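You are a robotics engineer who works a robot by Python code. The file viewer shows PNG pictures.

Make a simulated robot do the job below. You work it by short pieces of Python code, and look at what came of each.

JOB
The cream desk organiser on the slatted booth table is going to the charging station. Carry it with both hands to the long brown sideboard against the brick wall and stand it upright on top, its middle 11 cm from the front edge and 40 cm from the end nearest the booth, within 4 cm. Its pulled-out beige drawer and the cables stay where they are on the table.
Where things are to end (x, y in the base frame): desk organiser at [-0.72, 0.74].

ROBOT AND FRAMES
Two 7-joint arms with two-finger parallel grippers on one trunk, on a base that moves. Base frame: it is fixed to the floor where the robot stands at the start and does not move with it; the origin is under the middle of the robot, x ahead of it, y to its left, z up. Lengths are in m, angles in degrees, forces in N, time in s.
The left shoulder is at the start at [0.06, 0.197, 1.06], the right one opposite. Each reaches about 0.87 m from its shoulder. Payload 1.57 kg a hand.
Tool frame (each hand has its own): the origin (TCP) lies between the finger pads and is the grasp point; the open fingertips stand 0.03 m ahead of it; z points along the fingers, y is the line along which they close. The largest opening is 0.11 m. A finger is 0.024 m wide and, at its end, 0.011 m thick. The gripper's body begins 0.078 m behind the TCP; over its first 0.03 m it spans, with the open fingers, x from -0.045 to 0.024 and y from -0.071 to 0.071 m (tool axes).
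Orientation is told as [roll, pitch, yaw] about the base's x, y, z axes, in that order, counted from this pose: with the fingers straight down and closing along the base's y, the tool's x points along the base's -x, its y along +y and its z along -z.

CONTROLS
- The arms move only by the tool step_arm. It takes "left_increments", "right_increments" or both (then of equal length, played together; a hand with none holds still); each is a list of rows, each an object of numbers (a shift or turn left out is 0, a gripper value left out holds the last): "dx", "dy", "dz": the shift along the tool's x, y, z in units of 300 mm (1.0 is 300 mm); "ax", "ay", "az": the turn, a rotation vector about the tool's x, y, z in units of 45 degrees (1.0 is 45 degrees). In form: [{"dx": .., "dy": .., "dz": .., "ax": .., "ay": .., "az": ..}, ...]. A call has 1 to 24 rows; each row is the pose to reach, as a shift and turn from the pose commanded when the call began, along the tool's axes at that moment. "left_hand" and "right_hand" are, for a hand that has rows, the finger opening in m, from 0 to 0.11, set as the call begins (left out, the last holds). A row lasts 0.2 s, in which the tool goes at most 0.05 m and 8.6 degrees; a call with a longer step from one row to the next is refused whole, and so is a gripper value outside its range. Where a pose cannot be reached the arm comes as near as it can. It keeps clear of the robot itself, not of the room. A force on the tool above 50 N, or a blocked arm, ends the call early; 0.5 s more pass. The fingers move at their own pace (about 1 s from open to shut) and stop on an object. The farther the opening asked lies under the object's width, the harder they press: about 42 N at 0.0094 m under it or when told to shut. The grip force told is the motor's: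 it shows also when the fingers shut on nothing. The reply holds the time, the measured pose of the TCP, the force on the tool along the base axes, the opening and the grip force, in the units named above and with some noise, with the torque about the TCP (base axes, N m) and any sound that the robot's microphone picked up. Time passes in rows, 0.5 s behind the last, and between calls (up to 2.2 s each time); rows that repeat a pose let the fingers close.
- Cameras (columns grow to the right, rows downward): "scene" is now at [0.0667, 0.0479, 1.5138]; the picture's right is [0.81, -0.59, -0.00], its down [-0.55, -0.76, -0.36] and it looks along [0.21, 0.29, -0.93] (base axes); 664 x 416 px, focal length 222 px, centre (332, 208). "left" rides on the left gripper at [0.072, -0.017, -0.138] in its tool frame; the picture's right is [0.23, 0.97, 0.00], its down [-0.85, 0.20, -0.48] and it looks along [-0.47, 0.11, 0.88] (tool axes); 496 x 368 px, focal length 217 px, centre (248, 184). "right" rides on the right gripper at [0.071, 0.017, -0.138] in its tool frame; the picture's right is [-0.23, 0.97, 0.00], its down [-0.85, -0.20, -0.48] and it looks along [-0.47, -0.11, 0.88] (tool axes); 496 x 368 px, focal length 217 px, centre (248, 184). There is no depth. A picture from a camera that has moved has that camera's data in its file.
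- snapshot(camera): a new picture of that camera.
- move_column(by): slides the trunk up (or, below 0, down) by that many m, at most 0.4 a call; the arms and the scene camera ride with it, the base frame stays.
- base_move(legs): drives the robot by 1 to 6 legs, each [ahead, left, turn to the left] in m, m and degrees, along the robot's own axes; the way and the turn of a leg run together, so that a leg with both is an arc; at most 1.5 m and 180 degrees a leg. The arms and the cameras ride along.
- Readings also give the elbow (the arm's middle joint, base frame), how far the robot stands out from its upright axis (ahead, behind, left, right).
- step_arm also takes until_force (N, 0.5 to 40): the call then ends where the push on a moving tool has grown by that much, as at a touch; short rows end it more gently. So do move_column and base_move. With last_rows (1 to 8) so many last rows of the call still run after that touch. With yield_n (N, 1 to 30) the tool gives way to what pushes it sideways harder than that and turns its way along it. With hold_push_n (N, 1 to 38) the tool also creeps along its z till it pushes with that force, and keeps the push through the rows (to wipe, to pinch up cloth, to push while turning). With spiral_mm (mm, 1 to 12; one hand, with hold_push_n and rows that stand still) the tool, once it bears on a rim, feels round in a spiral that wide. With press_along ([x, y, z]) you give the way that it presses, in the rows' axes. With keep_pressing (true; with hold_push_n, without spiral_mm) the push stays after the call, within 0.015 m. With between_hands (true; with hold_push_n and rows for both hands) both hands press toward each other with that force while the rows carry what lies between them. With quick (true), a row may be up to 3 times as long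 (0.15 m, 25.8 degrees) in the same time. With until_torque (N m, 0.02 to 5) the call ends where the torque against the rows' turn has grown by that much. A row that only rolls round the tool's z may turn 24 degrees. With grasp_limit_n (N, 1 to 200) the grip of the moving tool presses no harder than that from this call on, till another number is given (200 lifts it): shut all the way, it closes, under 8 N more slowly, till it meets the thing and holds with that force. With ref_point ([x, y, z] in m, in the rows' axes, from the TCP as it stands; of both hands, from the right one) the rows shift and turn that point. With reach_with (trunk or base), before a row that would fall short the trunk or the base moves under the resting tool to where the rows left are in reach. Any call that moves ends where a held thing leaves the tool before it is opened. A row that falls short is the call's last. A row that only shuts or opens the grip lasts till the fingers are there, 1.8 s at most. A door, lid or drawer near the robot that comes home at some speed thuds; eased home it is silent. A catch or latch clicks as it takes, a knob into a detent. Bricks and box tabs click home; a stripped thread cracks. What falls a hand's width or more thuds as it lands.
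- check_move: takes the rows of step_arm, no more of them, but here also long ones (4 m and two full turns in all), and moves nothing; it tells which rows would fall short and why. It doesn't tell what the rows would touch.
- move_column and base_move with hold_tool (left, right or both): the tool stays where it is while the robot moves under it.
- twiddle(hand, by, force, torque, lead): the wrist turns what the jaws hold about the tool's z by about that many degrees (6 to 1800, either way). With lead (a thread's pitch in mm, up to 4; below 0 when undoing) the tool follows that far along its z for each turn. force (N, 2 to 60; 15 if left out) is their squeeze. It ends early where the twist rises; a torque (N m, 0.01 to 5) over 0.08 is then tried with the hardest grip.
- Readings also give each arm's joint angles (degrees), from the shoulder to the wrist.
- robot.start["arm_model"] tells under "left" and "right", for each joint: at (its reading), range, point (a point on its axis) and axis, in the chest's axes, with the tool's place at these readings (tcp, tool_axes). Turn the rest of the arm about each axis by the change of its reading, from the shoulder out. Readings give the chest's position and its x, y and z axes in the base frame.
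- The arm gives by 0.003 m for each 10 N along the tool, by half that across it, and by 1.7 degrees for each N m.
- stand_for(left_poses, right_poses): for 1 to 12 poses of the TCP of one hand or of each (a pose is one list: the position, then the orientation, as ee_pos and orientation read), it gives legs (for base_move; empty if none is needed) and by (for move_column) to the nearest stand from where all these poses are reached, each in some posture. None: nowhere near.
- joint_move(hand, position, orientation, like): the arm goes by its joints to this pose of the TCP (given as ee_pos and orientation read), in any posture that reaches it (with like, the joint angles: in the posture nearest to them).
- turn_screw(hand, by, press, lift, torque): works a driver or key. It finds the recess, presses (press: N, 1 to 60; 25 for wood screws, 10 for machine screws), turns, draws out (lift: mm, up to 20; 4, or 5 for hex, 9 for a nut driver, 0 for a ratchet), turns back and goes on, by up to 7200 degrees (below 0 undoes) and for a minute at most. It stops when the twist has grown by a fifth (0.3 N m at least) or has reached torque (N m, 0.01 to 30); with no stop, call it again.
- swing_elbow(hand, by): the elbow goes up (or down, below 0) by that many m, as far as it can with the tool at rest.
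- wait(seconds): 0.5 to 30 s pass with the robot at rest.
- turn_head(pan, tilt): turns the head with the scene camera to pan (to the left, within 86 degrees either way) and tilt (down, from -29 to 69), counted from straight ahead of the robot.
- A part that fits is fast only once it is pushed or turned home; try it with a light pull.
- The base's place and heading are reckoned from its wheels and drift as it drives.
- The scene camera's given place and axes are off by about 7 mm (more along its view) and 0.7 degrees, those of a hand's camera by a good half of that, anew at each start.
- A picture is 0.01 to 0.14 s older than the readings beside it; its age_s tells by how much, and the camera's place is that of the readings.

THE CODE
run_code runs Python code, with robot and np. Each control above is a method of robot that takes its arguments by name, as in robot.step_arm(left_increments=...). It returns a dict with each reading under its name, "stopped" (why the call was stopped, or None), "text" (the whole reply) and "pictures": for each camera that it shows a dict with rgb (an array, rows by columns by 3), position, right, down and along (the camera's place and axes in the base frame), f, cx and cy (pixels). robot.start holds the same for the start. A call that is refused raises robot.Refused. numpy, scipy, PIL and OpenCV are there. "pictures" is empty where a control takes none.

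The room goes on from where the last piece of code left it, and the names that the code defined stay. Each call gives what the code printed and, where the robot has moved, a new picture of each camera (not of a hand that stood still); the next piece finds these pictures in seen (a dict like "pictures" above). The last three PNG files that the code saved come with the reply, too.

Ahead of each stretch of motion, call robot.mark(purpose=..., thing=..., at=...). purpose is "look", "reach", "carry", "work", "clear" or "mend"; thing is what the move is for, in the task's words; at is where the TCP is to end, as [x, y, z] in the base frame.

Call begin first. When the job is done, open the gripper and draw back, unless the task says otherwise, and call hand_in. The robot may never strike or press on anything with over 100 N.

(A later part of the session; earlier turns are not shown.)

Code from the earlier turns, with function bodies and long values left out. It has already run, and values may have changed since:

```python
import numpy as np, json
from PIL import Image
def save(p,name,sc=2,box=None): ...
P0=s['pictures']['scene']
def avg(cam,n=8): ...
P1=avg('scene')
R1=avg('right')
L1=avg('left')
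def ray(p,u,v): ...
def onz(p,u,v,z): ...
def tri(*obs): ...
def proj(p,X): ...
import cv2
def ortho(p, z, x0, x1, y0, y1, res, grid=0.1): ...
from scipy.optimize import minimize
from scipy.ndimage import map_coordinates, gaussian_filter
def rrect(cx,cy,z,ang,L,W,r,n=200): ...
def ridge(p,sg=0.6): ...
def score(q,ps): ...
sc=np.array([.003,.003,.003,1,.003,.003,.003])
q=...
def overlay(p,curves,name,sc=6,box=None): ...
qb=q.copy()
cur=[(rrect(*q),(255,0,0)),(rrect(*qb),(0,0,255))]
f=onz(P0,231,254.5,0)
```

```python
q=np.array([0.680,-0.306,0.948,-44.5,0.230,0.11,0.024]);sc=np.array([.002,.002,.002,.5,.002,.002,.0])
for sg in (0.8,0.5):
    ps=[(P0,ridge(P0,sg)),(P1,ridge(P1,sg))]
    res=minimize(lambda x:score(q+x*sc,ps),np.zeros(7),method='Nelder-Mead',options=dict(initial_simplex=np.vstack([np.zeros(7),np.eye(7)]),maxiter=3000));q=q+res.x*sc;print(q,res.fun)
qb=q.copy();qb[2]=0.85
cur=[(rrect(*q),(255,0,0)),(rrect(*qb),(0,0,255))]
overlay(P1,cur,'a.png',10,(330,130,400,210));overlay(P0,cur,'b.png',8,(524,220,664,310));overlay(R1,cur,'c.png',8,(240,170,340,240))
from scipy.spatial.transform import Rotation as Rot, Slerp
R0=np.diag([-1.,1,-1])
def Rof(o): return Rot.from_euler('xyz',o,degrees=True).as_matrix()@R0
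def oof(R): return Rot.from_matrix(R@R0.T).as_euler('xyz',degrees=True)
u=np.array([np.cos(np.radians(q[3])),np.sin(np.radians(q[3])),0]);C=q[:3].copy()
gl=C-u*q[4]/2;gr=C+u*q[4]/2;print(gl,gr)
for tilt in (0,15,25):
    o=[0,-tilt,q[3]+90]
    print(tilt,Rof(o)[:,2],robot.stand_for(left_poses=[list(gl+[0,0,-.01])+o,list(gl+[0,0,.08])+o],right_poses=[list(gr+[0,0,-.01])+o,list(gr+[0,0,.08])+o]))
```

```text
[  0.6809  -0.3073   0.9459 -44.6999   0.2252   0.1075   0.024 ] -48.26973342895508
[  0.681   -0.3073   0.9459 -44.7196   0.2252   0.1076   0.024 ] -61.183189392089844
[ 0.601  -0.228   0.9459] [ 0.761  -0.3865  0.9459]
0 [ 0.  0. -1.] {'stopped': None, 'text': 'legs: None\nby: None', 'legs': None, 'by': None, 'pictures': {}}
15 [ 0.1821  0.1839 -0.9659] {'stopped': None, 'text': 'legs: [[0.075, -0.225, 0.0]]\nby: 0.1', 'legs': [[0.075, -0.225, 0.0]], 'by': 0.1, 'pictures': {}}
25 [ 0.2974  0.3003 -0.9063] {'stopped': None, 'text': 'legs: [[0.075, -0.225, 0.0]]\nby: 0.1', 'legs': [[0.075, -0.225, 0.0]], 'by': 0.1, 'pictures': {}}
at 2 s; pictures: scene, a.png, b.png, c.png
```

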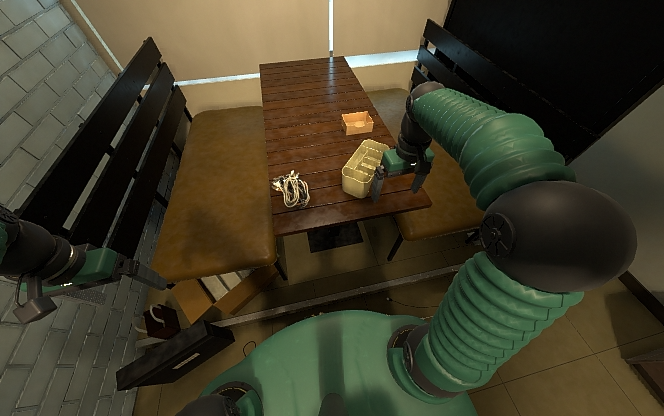

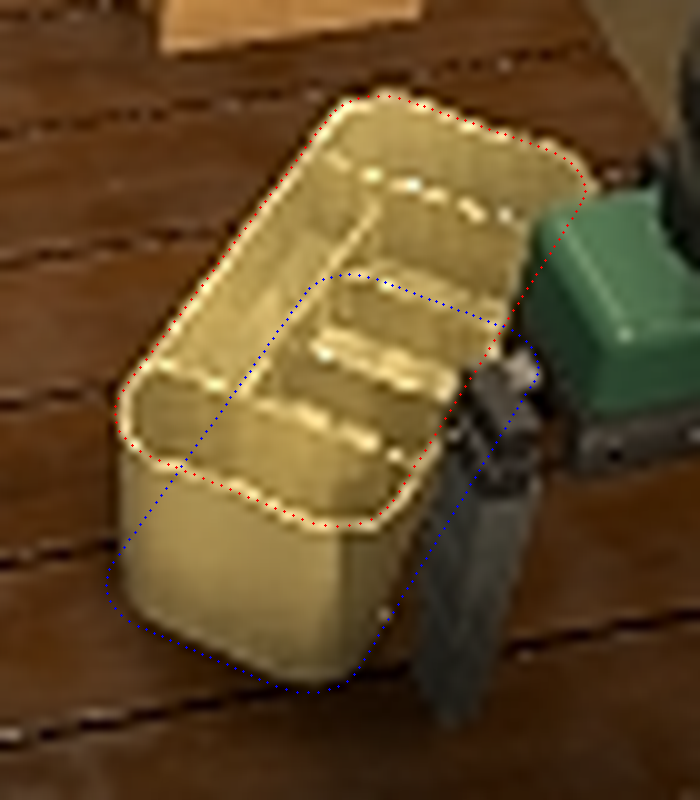

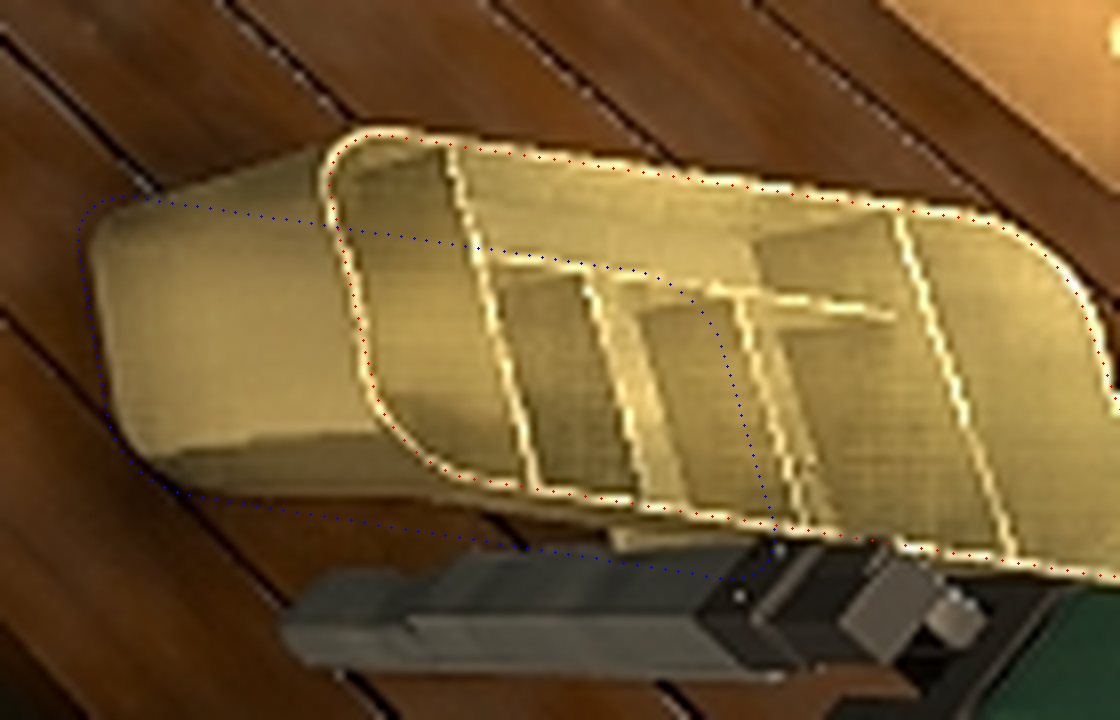

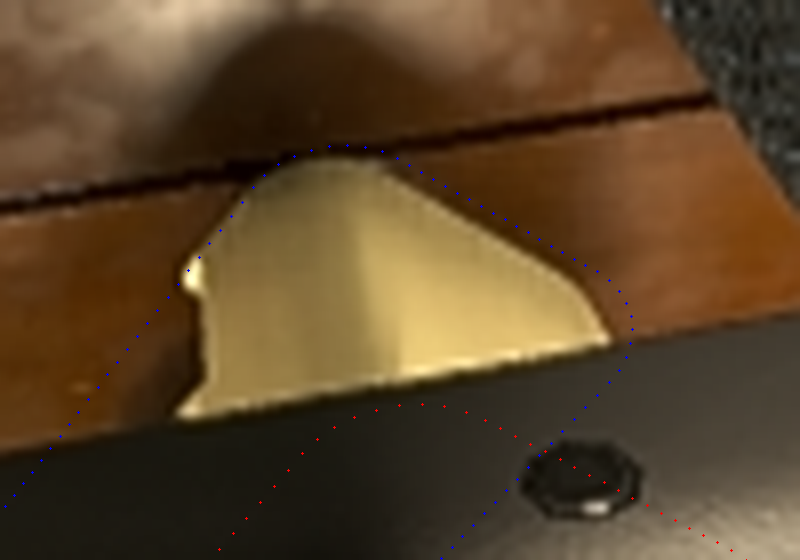

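```python
robot.mark(purpose="reach",thing="desk organiser",at=[0.761,-0.3865,0.936])
r=robot.base_move(legs=[[0.06,-0.18,0]])
print(r['text'])
P2=avg('scene');R2=avg('right');L2=avg('left')
overlay(P2,cur,'a.png',8,(270,120,400,230));overlay(R2,cur,'b.png',2.5);overlay(L2,cur,'c.png',2.5)
```

```text
t: 4.0
left_ee_pos: [0.3971, 0.1819, 1.059]
left_orientation: [0.0, 0.1, 0.3]
left_wrist_force: [0.1, 0.3, 0.3]
left_torque: [-0.02, -0.03, -0.04]
left_grip_width: 0.1101
left_grip_force: 0.2
left_joint angles: [26.9, -2.7, -4.3, 112.1, -0.2, 70.6, -31.1]
left_elbow: [0.1346, 0.0249, 1.3735]
right_ee_pos: [0.4992, -0.4764, 1.0613]
right_orientation: [0.0, 0.1, 0.2]
right_wrist_force: [0.0, 0.4, 0.5]
right_torque: [0.02, -0.02, 0.0]
right_grip_width: 0.1102
right_grip_force: 0.1
right_joint angles: [17.4, 8.8, 3.4, 98.1, -0.5, 73.1, -13.8]
right_elbow: [0.2009, -0.4026, 1.3615]
trunk travel left (down, up): [-0.555, 0.435]
robot x, y, heading: [0.0589, -0.1852, 0.2]
stands out: [0.483, 0.316, 0.437, 0.365]
chest position: [0.0633, -0.1844, 1.06]
chest axes: [[1.0, 0.0034, -0.0014], [-0.0034, 1.0, 0.0002], [0.0014, -0.0002, 1.0]]
head pan, tilt: [-15.1, 55.1]
at 4 s; pictures: scene, right, left, a.png, b.png, c.png
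```

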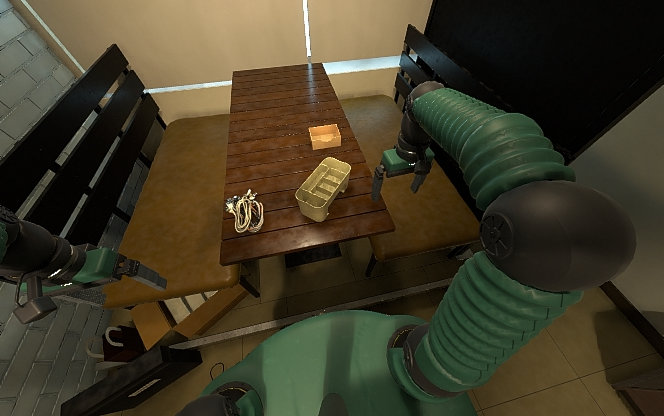

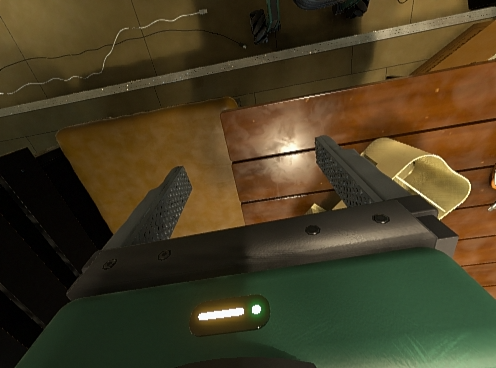

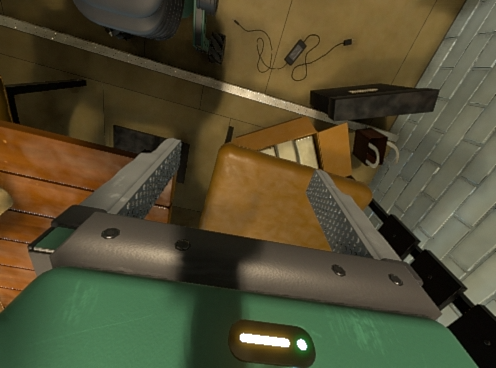

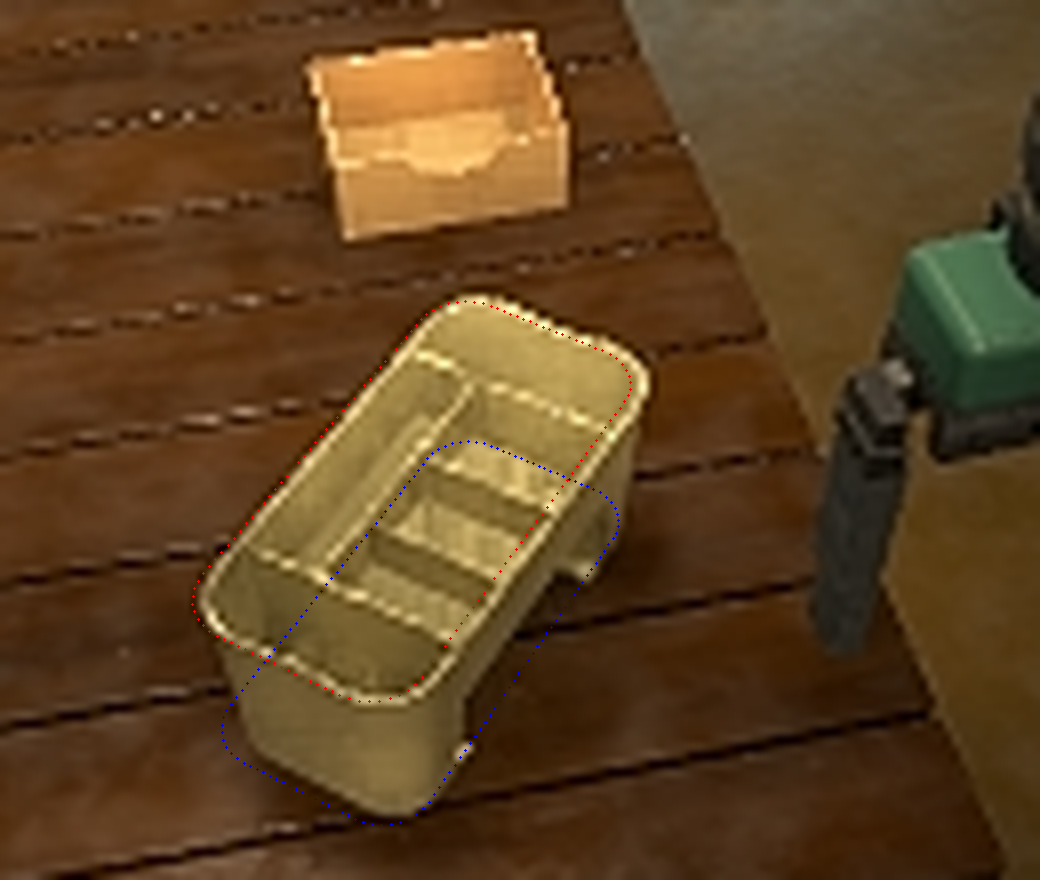

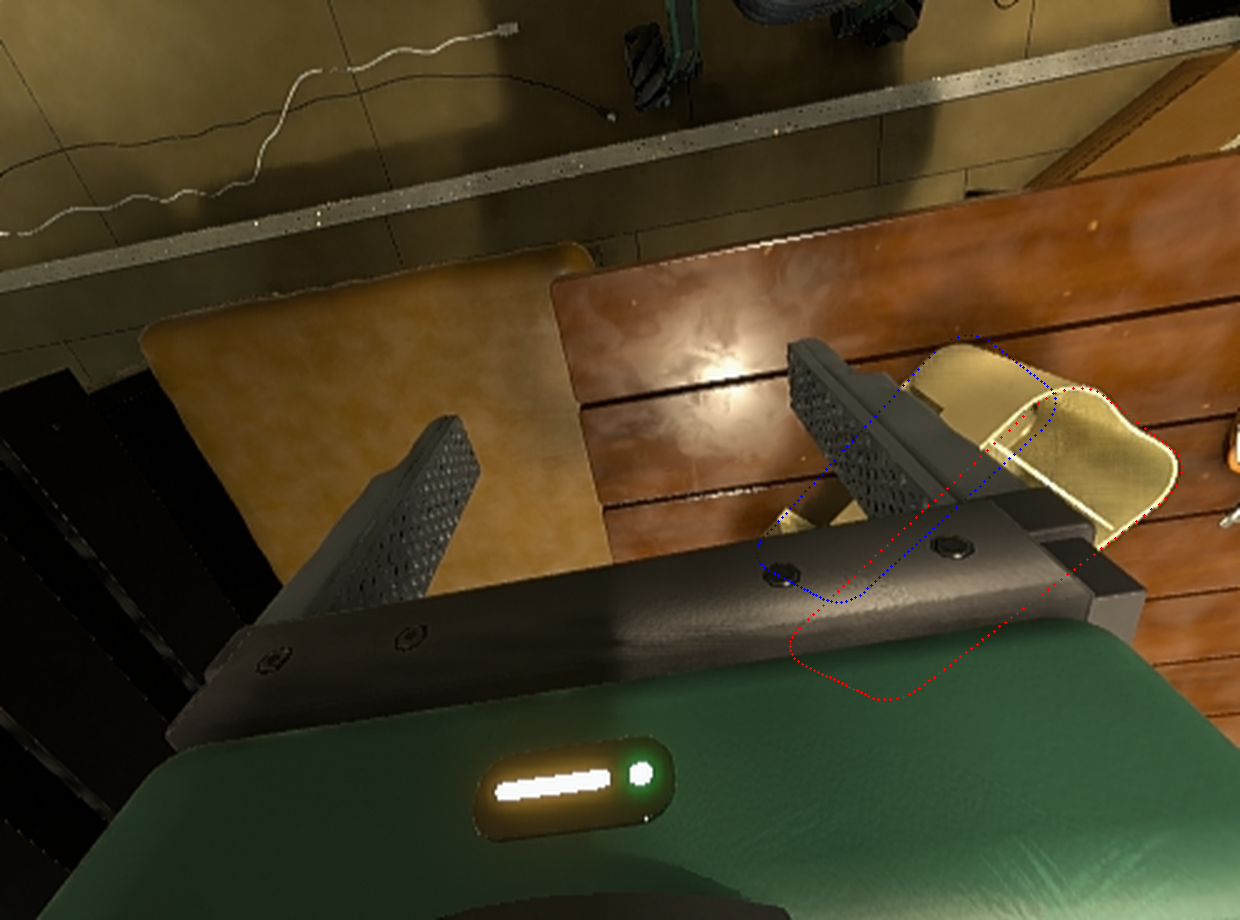

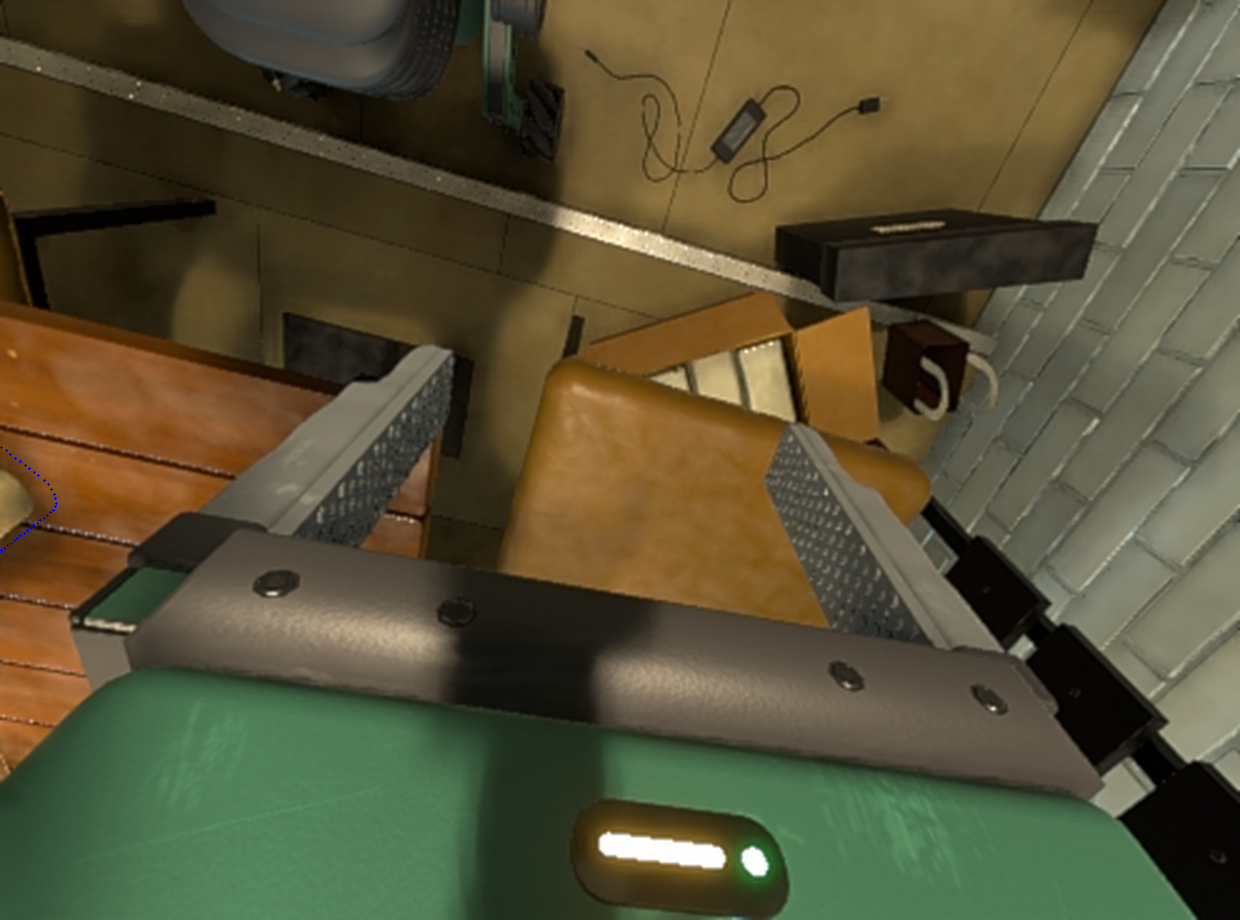

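```python
def fit(q,pics,sc,sgs=(1.0,0.5)):
    q=q.copy();sc=np.array(sc)
    for sg in sgs:
        ps=[(p,ridge(p,sg)) for p in pics]
        res=minimize(lambda x:score(q+x*sc,ps),np.zeros(7),method='Nelder-Mead',options=dict(initial_simplex=np.vstack([np.zeros(7),np.eye(7)]),maxiter=3000));q=q+res.x*sc
    print(q,res.fun);return q
q2=fit(q+[0,-.002,0,0,0,0,0],[P2],[.002,.002,0,.5,.002,.002,0])
q3=fit(q2,[P2,R2],[.002,.002,.002,.5,.002,.002,0])
q4=fit(q2,[P2,P1,P0,R2],[.002,.002,.002,.5,.002,.002,0])
def pose(r,h): return np.array(r[h+'_ee_pos']),Rof(r[h+'_orientation'])
def rows(p0,Ra,path):
    out=[]
    for p,R in path:
        d=Ra.T@(p-p0)/0.3;a=Rot.from_matrix(Ra.T@R).as_rotvec(degrees=True)/45
        out.append(dict(zip(('dx','dy','dz','ax','ay','az'),map(float,np.r_[d,a]))))
    return out
def ease(n): 
    t=np.arange(1,n+1)/n;return 0.35*t+0.65*(3*t**2-2*t**3)
def slerp(Ra,Rb,t): return Ra@Rot.from_rotvec(Rot.from_matrix(Ra.T@Rb).as_rotvec()*t).as_matrix()
def bez(pts,t):
    pts=[np.array(p,float) for p in pts]
    while len(pts)>1: pts=[a*(1-t)+b*t for a,b in zip(pts,pts[1:])]
    return pts[0]
def grasps(q,depth=0.02):
    u=np.array([np.cos(np.radians(q[3])),np.sin(np.radians(q[3])),0]);C=q[:3]-[0,0,depth]
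    return C-u*q[4]/2,C+u*q[4]/2
gl,gr=grasps(q3)
Rg=Rof([0,-25,q3[3]+90])
pl,Rl=pose(r,'left');pr,Rr=pose(r,'right')
prel=gl-0.085*Rg[:,2];prer=gr-0.085*Rg[:,2];print(prel,prer)
E=ease(15)
rl=rows(pl,Rl,[(bez([pl,(pl+prel)/2+[0,0,.03],prel],t),slerp(Rl,Rg,t)) for t in E])
rr=rows(pr,Rr,[(bez([pr,(pr+prer)/2+[0,0,.03],prer],t),slerp(Rr,Rg,t)) for t in E])
print(robot.check_move(left_increments=rl+rows(pl,Rl,[(gl,Rg),(gl+[0,0,.05],Rg)]),right_increments=rr+rows(pr,Rr,[(gr,Rg),(gr+[0,0,.05],Rg)]))['text'])
```

```text
[  0.6799  -0.3127   0.9459 -44.8037   0.2247   0.1078   0.024 ] -35.81753921508789
[  0.6779  -0.3122   0.9481 -45.0294   0.2231   0.1079   0.024 ] -52.10851287841797
[  0.6828  -0.3091   0.9436 -44.522    0.2262   0.1086   0.024 ] -95.03545379638672
[ 0.5736 -0.2587  1.0051] [ 0.7313 -0.4165  1.0051]
every row is in reach
at 4 s; pictures: scene
```

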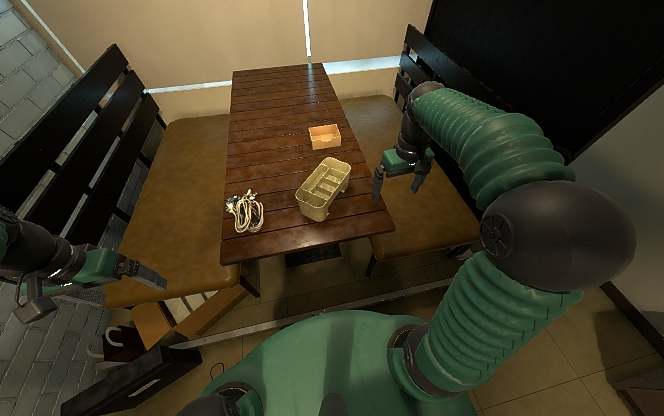

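```python
robot.mark(purpose="reach",thing="desk organiser",at=[float(x) for x in gr])
r=robot.step_arm(left_increments=rl,right_increments=rr,left_hand=0.032,right_hand=0.032)
print(r['text'])
P3=avg('scene');R3=avg('right');L3=avg('left')
cur=[(rrect(*q3),(255,0,0)),(np.linspace(prel,gl,20),(0,255,0)),(np.linspace(prer,gr,20),(0,255,0))]
overlay(P3,cur,'a.png',4,(200,80,460,280));overlay(R3,cur,'b.png',2.5);overlay(L3,cur,'c.png',2.5)
```

```text
t: 8.3
left_ee_pos: [0.5718, -0.2598, 1.009]
left_orientation: [0.0, -25.1, 44.8]
left_wrist_force: [0.0, 0.0, -0.3]
left_torque: [0.01, 0.02, 0.02]
left_grip_width: 0.0323
left_grip_force: 0.1
left_joint angles: [-25.0, 37.0, 28.3, 74.7, -43.0, 77.6, 105.0]
left_elbow: [0.3048, -0.0908, 1.2892]
right_ee_pos: [0.7304, -0.4162, 1.0069]
right_orientation: [0.1, -25.1, 44.8]
right_wrist_force: [0.0, -0.5, 0.0]
right_torque: [0.02, -0.01, -0.02]
right_grip_width: 0.0324
right_grip_force: 0.1
right_joint angles: [20.1, 43.1, 16.5, 61.0, 10.0, 62.3, -57.6]
right_elbow: [0.348, -0.4533, 1.2668]
left joints allow a turn about the tool's z of: [290.0, 0.0]
right joints allow a turn about the tool's z of: [240.0, -140.0]
trunk travel left (down, up): [-0.555, 0.435]
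robot x, y, heading: [0.0589, -0.1848, 0.2]
stands out: [0.705, 0.316, 0.293, 0.361]
chest position: [0.064, -0.1857, 1.0602]
chest axes: [[1.0, 0.0034, -0.0024], [-0.0034, 1.0, 0.0014], [0.0024, -0.0014, 1.0]]
head pan, tilt: [-15.1, 55.1]
at 8 s; pictures: scene, right, left, a.png, b.png, c.png
```

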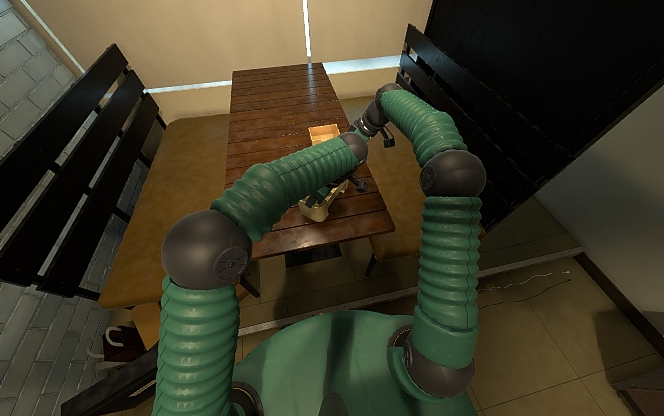

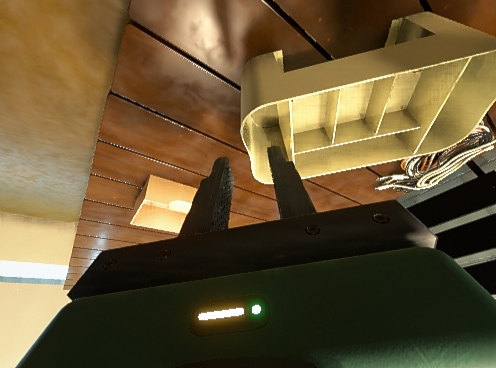

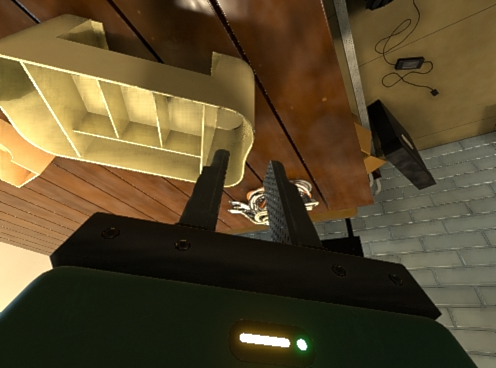

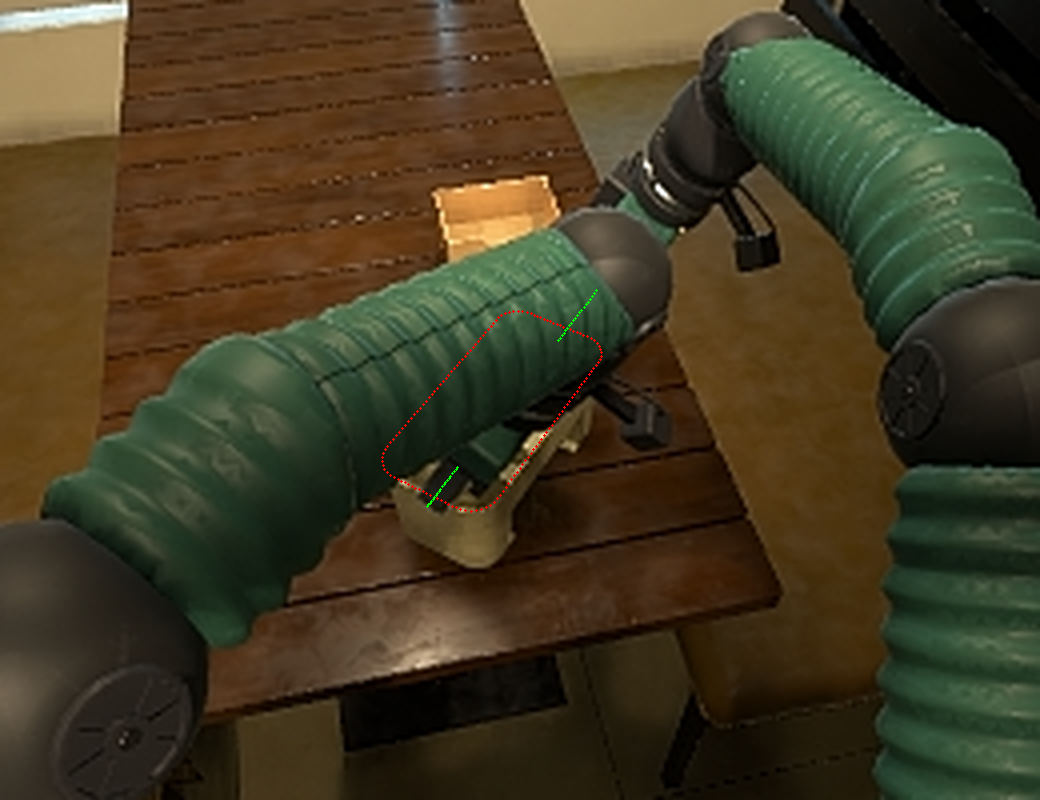

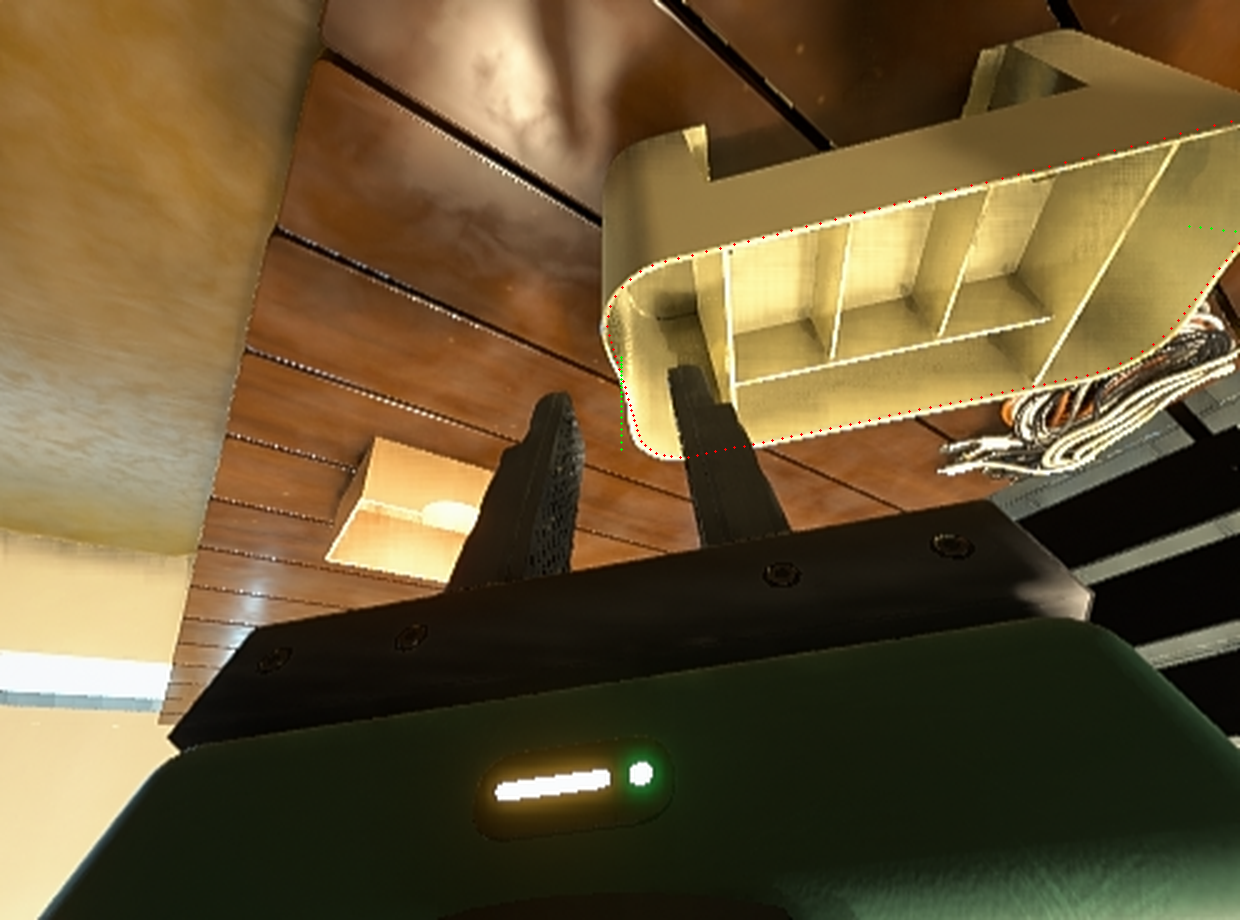

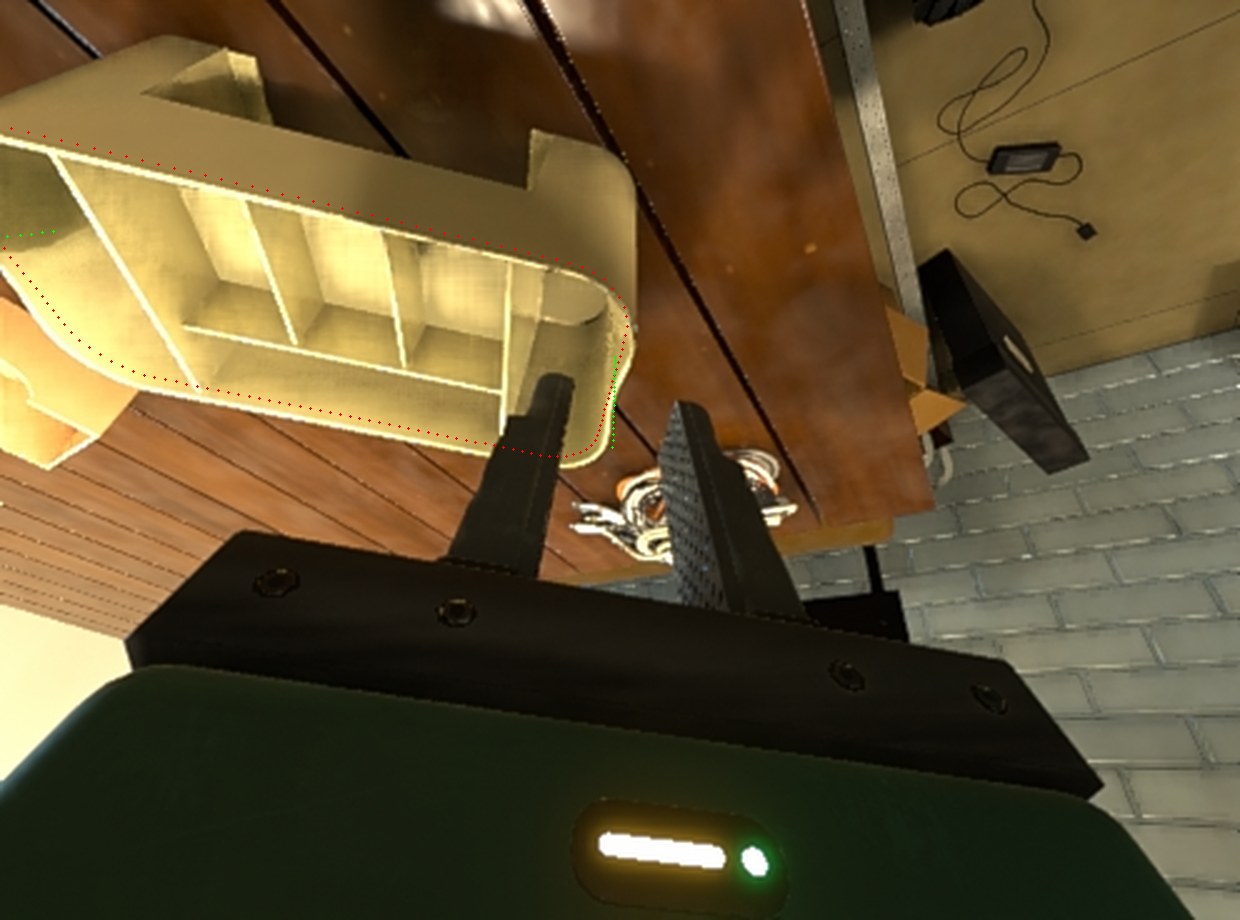

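```python
A=tri((L3,510/2.5,262/2.5),(R3,1176/2.5,142/2.5));Cc=tri((L3,54/2.5,152/2.5),(R3,726/2.5,250/2.5));print(A,Cc,np.linalg.norm(A[0]-Cc[0]))
print('feet',tri((L3,532/2.5,130/2.5),(R3,981/2.5,50/2.5)),tri((L3,254/2.5,57/2.5),(R3,706/2.5,126/2.5)))
qL=fit(q3+[.003,.003,0,0,0,0,0],[L3],[.002,.002,0,.5,.002,.002,0.001],(2,1,.6))
qR=fit(q3,[R3],[.002,.002,0,.5,.002,.002,0.001],(2,1,.6))
qB=fit(q3,[L3,R3],[.002,.002,.002,.5,.002,.002,0.],(2,1,.6))
pl,Rl=pose(r,'left');pr,Rr=pose(r,'right')
def fing(p,R,w):
    pts=[]
    for sy in(-1,1):
        for z in np.linspace(-0.06,0.03,30): pts.append(p+R@[0.012,sy*w/2,z])
        for x in np.linspace(-.012,.012,10): pts.append(p+R@[x,sy*w/2,0.03])
        for y in np.linspace(0,.011,6): pts.append(p+R@[0.012,sy*(w/2+y),0.03])
    return np.array(pts)
overlay(L3,[(rrect(*qL),(255,0,0)),(rrect(*qB),(0,0,255)),(fing(pl,Rl,.0323),(0,255,0))],'a.png',6,(160,80,340,260))
overlay(R3,[(rrect(*qR),(255,0,0)),(rrect(*qB),(0,0,255)),(fing(pr,Rr,.0323),(0,255,0))],'b.png',6,(160,80,340,260))
for qq in(qL,qR,qB):
    a,b=grasps(qq);print(Rl.T@(a-pl),Rr.T@(b-pr))
print('div',Rl.T@(onz(L3,510/2.5,262/2.5,.948)-pl),Rr.T@(onz(R3,726/2.5,250/2.5,.948)-pr))
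```

```text
(array([ 0.5953, -0.2987,  0.946 ]), [0.0011, 0.0011]) (array([ 0.6892, -0.3968,  0.9489]), [0.0013, 0.0013]) 0.13582794263331824
feet (array([ 0.6035, -0.3061,  0.852 ]), [0.0003, 0.0003]) (array([ 0.6828, -0.3871,  0.8552]), [0.0003, 0.0003])
[  0.6806  -0.3059   0.9481 -44.8889   0.2234   0.1125   0.029 ] -22.029287338256836
[  0.6793  -0.3108   0.9481 -45.6395   0.2267   0.109    0.0252] -27.279830932617188
[  0.6797  -0.3093   0.947  -45.728    0.228    0.1099   0.024 ] -33.61660385131836
[-0.0056  0.0023  0.092 ] [-0.0055  0.0015  0.0896]
[-0.003   0.0014  0.0908] [-0.0002 -0.0027  0.0872]
[-0.0039  0.0028  0.0924] [-0.0007 -0.0026  0.0886]
div [ 0.0357 -0.0439  0.0506] [0.04   0.0427 0.0464]
at 8 s; pictures: a.png, b.png
```

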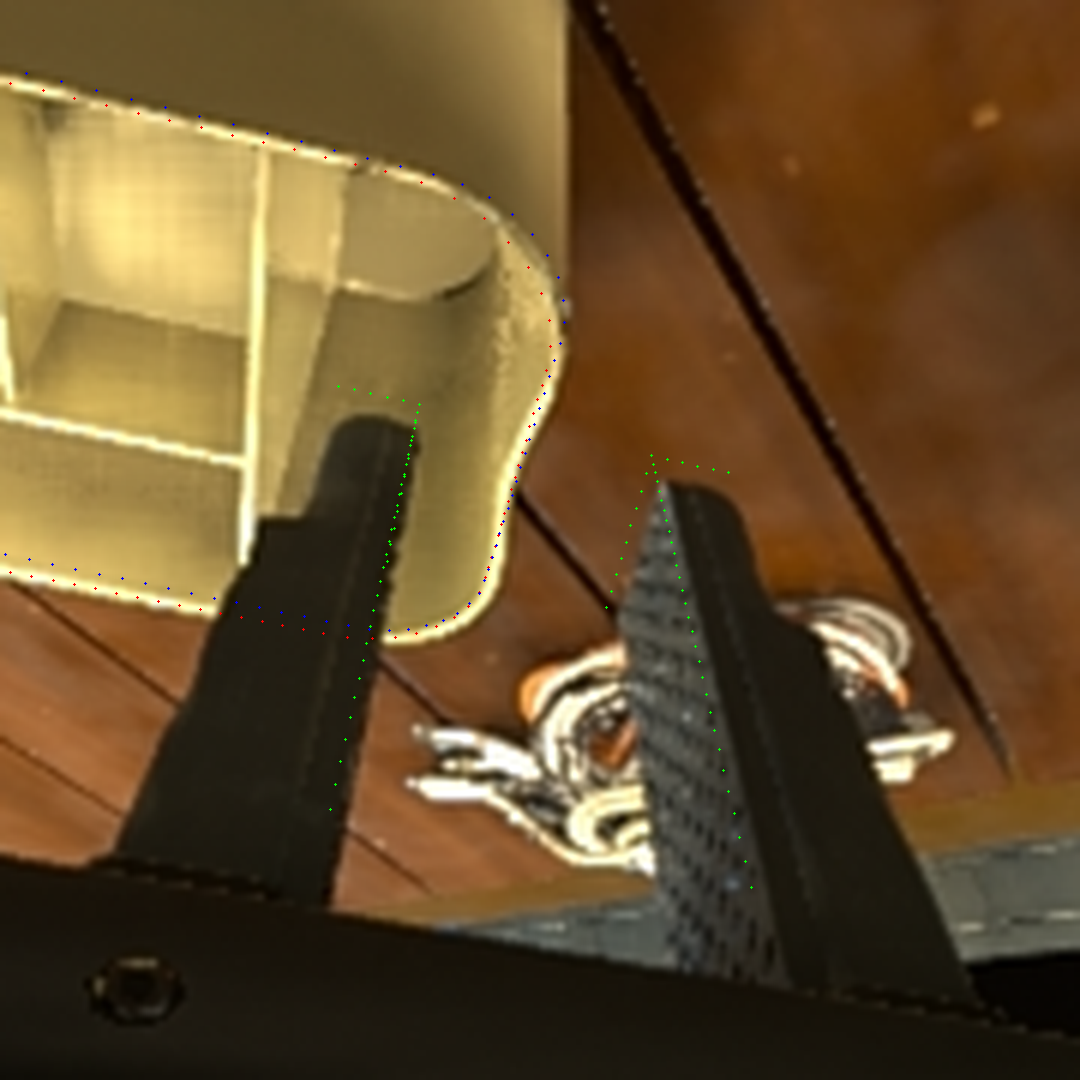

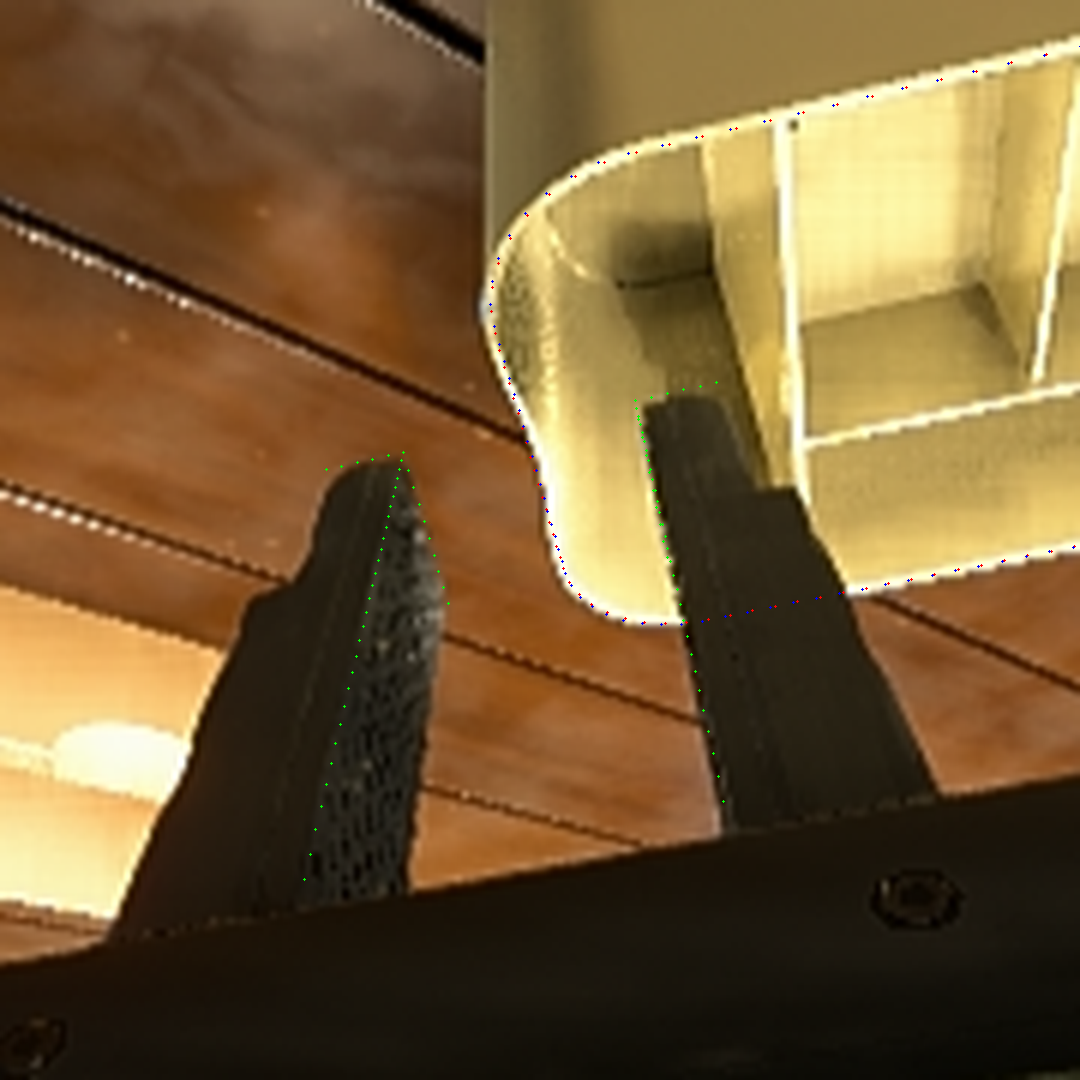

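```python
E=ease(6)
dl=np.array([-0.002,0.0,0.087]);dr=np.array([0.001,-0.0008,0.083])
r=robot.step_arm(left_increments=rows(pl,Rl,[(pl+Rl@dl*t,Rl) for t in E]),right_increments=rows(pr,Rr,[(pr+Rr@dr*t,Rr) for t in E]))
def brief(r):
    print('t',r['t'],'stopped',r['stopped'])
    for h in('left','right'): print(h,*[r[h+'_'+k] for k in('ee_pos','orientation','wrist_force','torque','grip_width','grip_force')])
brief(r)
if r['stopped'] is None and max(np.linalg.norm(r['left_wrist_force']),np.linalg.norm(r['right_wrist_force']))<3:
    save(r['pictures']['left'],'a.png',2);save(r['pictures']['right'],'b.png',2)
    r=robot.step_arm(left_increments=[{'dz':0}],right_increments=[{'dz':0}],left_hand=0.0,right_hand=0.0,grasp_limit_n=30)
    print(r['text'])
```

```text
t 9.8 stopped stopped in row 6 (right hand): the force on the tool passed its limit at 61 N (the readings are from after the stop); the commanded pose is now the measured one
left [0.5993, -0.2405, 0.9461] [-0.8, -25.0, 45.2] [1.3, -0.5, 0.4] [0.0, 0.04, 0.03] 0.0327 1.0
right [0.7529, -0.4006, 0.9716] [-1.8, -25.3, 45.4] [0.4, 0.7, 0.0] [0.01, 0.0, 0.05] 0.0321 0.0
at 10 s; hardest force stop 61 N; pictures: scene, right, left
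```

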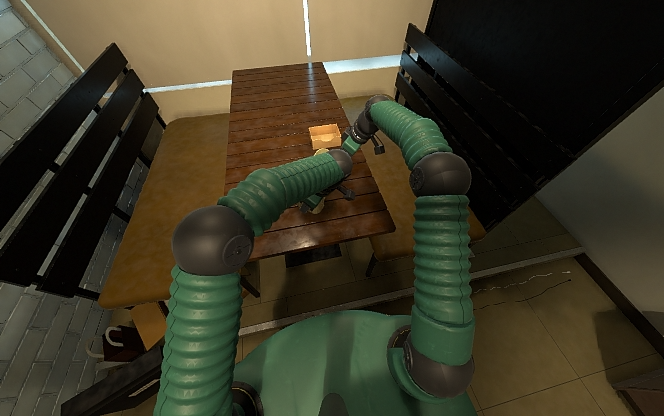

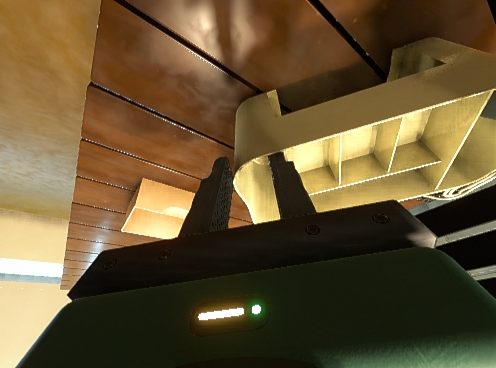

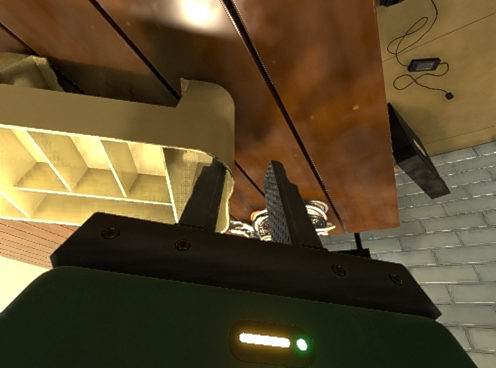

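```python
print(r['text'])
P4=avg('scene');R4=avg('right');L4=avg('left')
pl4,Rl4=pose(r,'left');pr4,Rr4=pose(r,'right')
print(Rl.T@(pl4-pl),Rr.T@(pr4-pr))
qb=qB.copy();qb[2]=.852
overlay(L4,[(rrect(*qL),(255,0,0)),(fing(pl4,Rl4,.0323),(0,255,0)),(np.array([[0.6035,-0.3061,0.852],[0.6828,-0.3871,0.8552]]),(0,0,255))],'a.png',3.5,(0,0,360,280))
overlay(R4,[(rrect(*qR),(255,0,0)),(fing(pr4,Rr4,.0323),(0,255,0)),(np.array([[0.6035,-0.3061,0.852],[0.6828,-0.3871,0.8552]]),(0,0,255))],'b.png',3.5,(136,0,496,280))
Image.fromarray(np.vstack([overlay(p,[(rrect(*q2),(255,0,0))],None,3.5,(180,50,520,270)) for p in(P3,P4)])).save('c.png')
```

```text
t: 9.8
left_ee_pos: [0.5993, -0.2405, 0.9461]
left_orientation: [-0.8, -25.0, 45.2]
left_wrist_force: [1.3, -0.5, 0.4]
left_torque: [0.0, 0.04, 0.03]
left_grip_width: 0.0327
left_grip_force: 1.0
left_joint angles: [-23.1, 41.1, 25.3, 78.3, -45.3, 68.5, 106.6]
left_elbow: [0.3298, -0.0898, 1.2739]
right_ee_pos: [0.7529, -0.4006, 0.9716]
right_orientation: [-1.8, -25.3, 45.4]
right_wrist_force: [0.4, 0.7, 0.0]
right_torque: [0.01, 0.0, 0.05]
right_grip_width: 0.0321
right_grip_force: 0.0
right_joint angles: [17.4, 46.8, 15.9, 60.9, 8.8, 56.5, -56.7]
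right_elbow: [0.363, -0.4447, 1.2494]
left joints allow a turn about the tool's z of: [290.0, -30.0]
right joints allow a turn about the tool's z of: [250.0, -140.0]
trunk travel left (down, up): [-0.557, 0.433]
robot x, y, heading: [0.0614, -0.182, 0.1]
stands out: [0.727, 0.316, 0.293, 0.341]
chest position: [0.066, -0.1856, 1.0591]
chest axes: [[1.0, 0.0039, -0.0048], [-0.0039, 1.0, 0.0014], [0.0048, -0.0014, 1.0]]
head pan, tilt: [-15.0, 55.1]
stops so far: 1, the hardest at 61 N
stopped in row 6 (right hand): the force on the tool passed its limit at 61 N (the readings are from after the stop); the commanded pose is now the measured one
[-0.0033 -0.0057  0.071 ] [-0.0094 -0.0049  0.0434]
at 10 s; pictures: a.png, b.png, c.png
```

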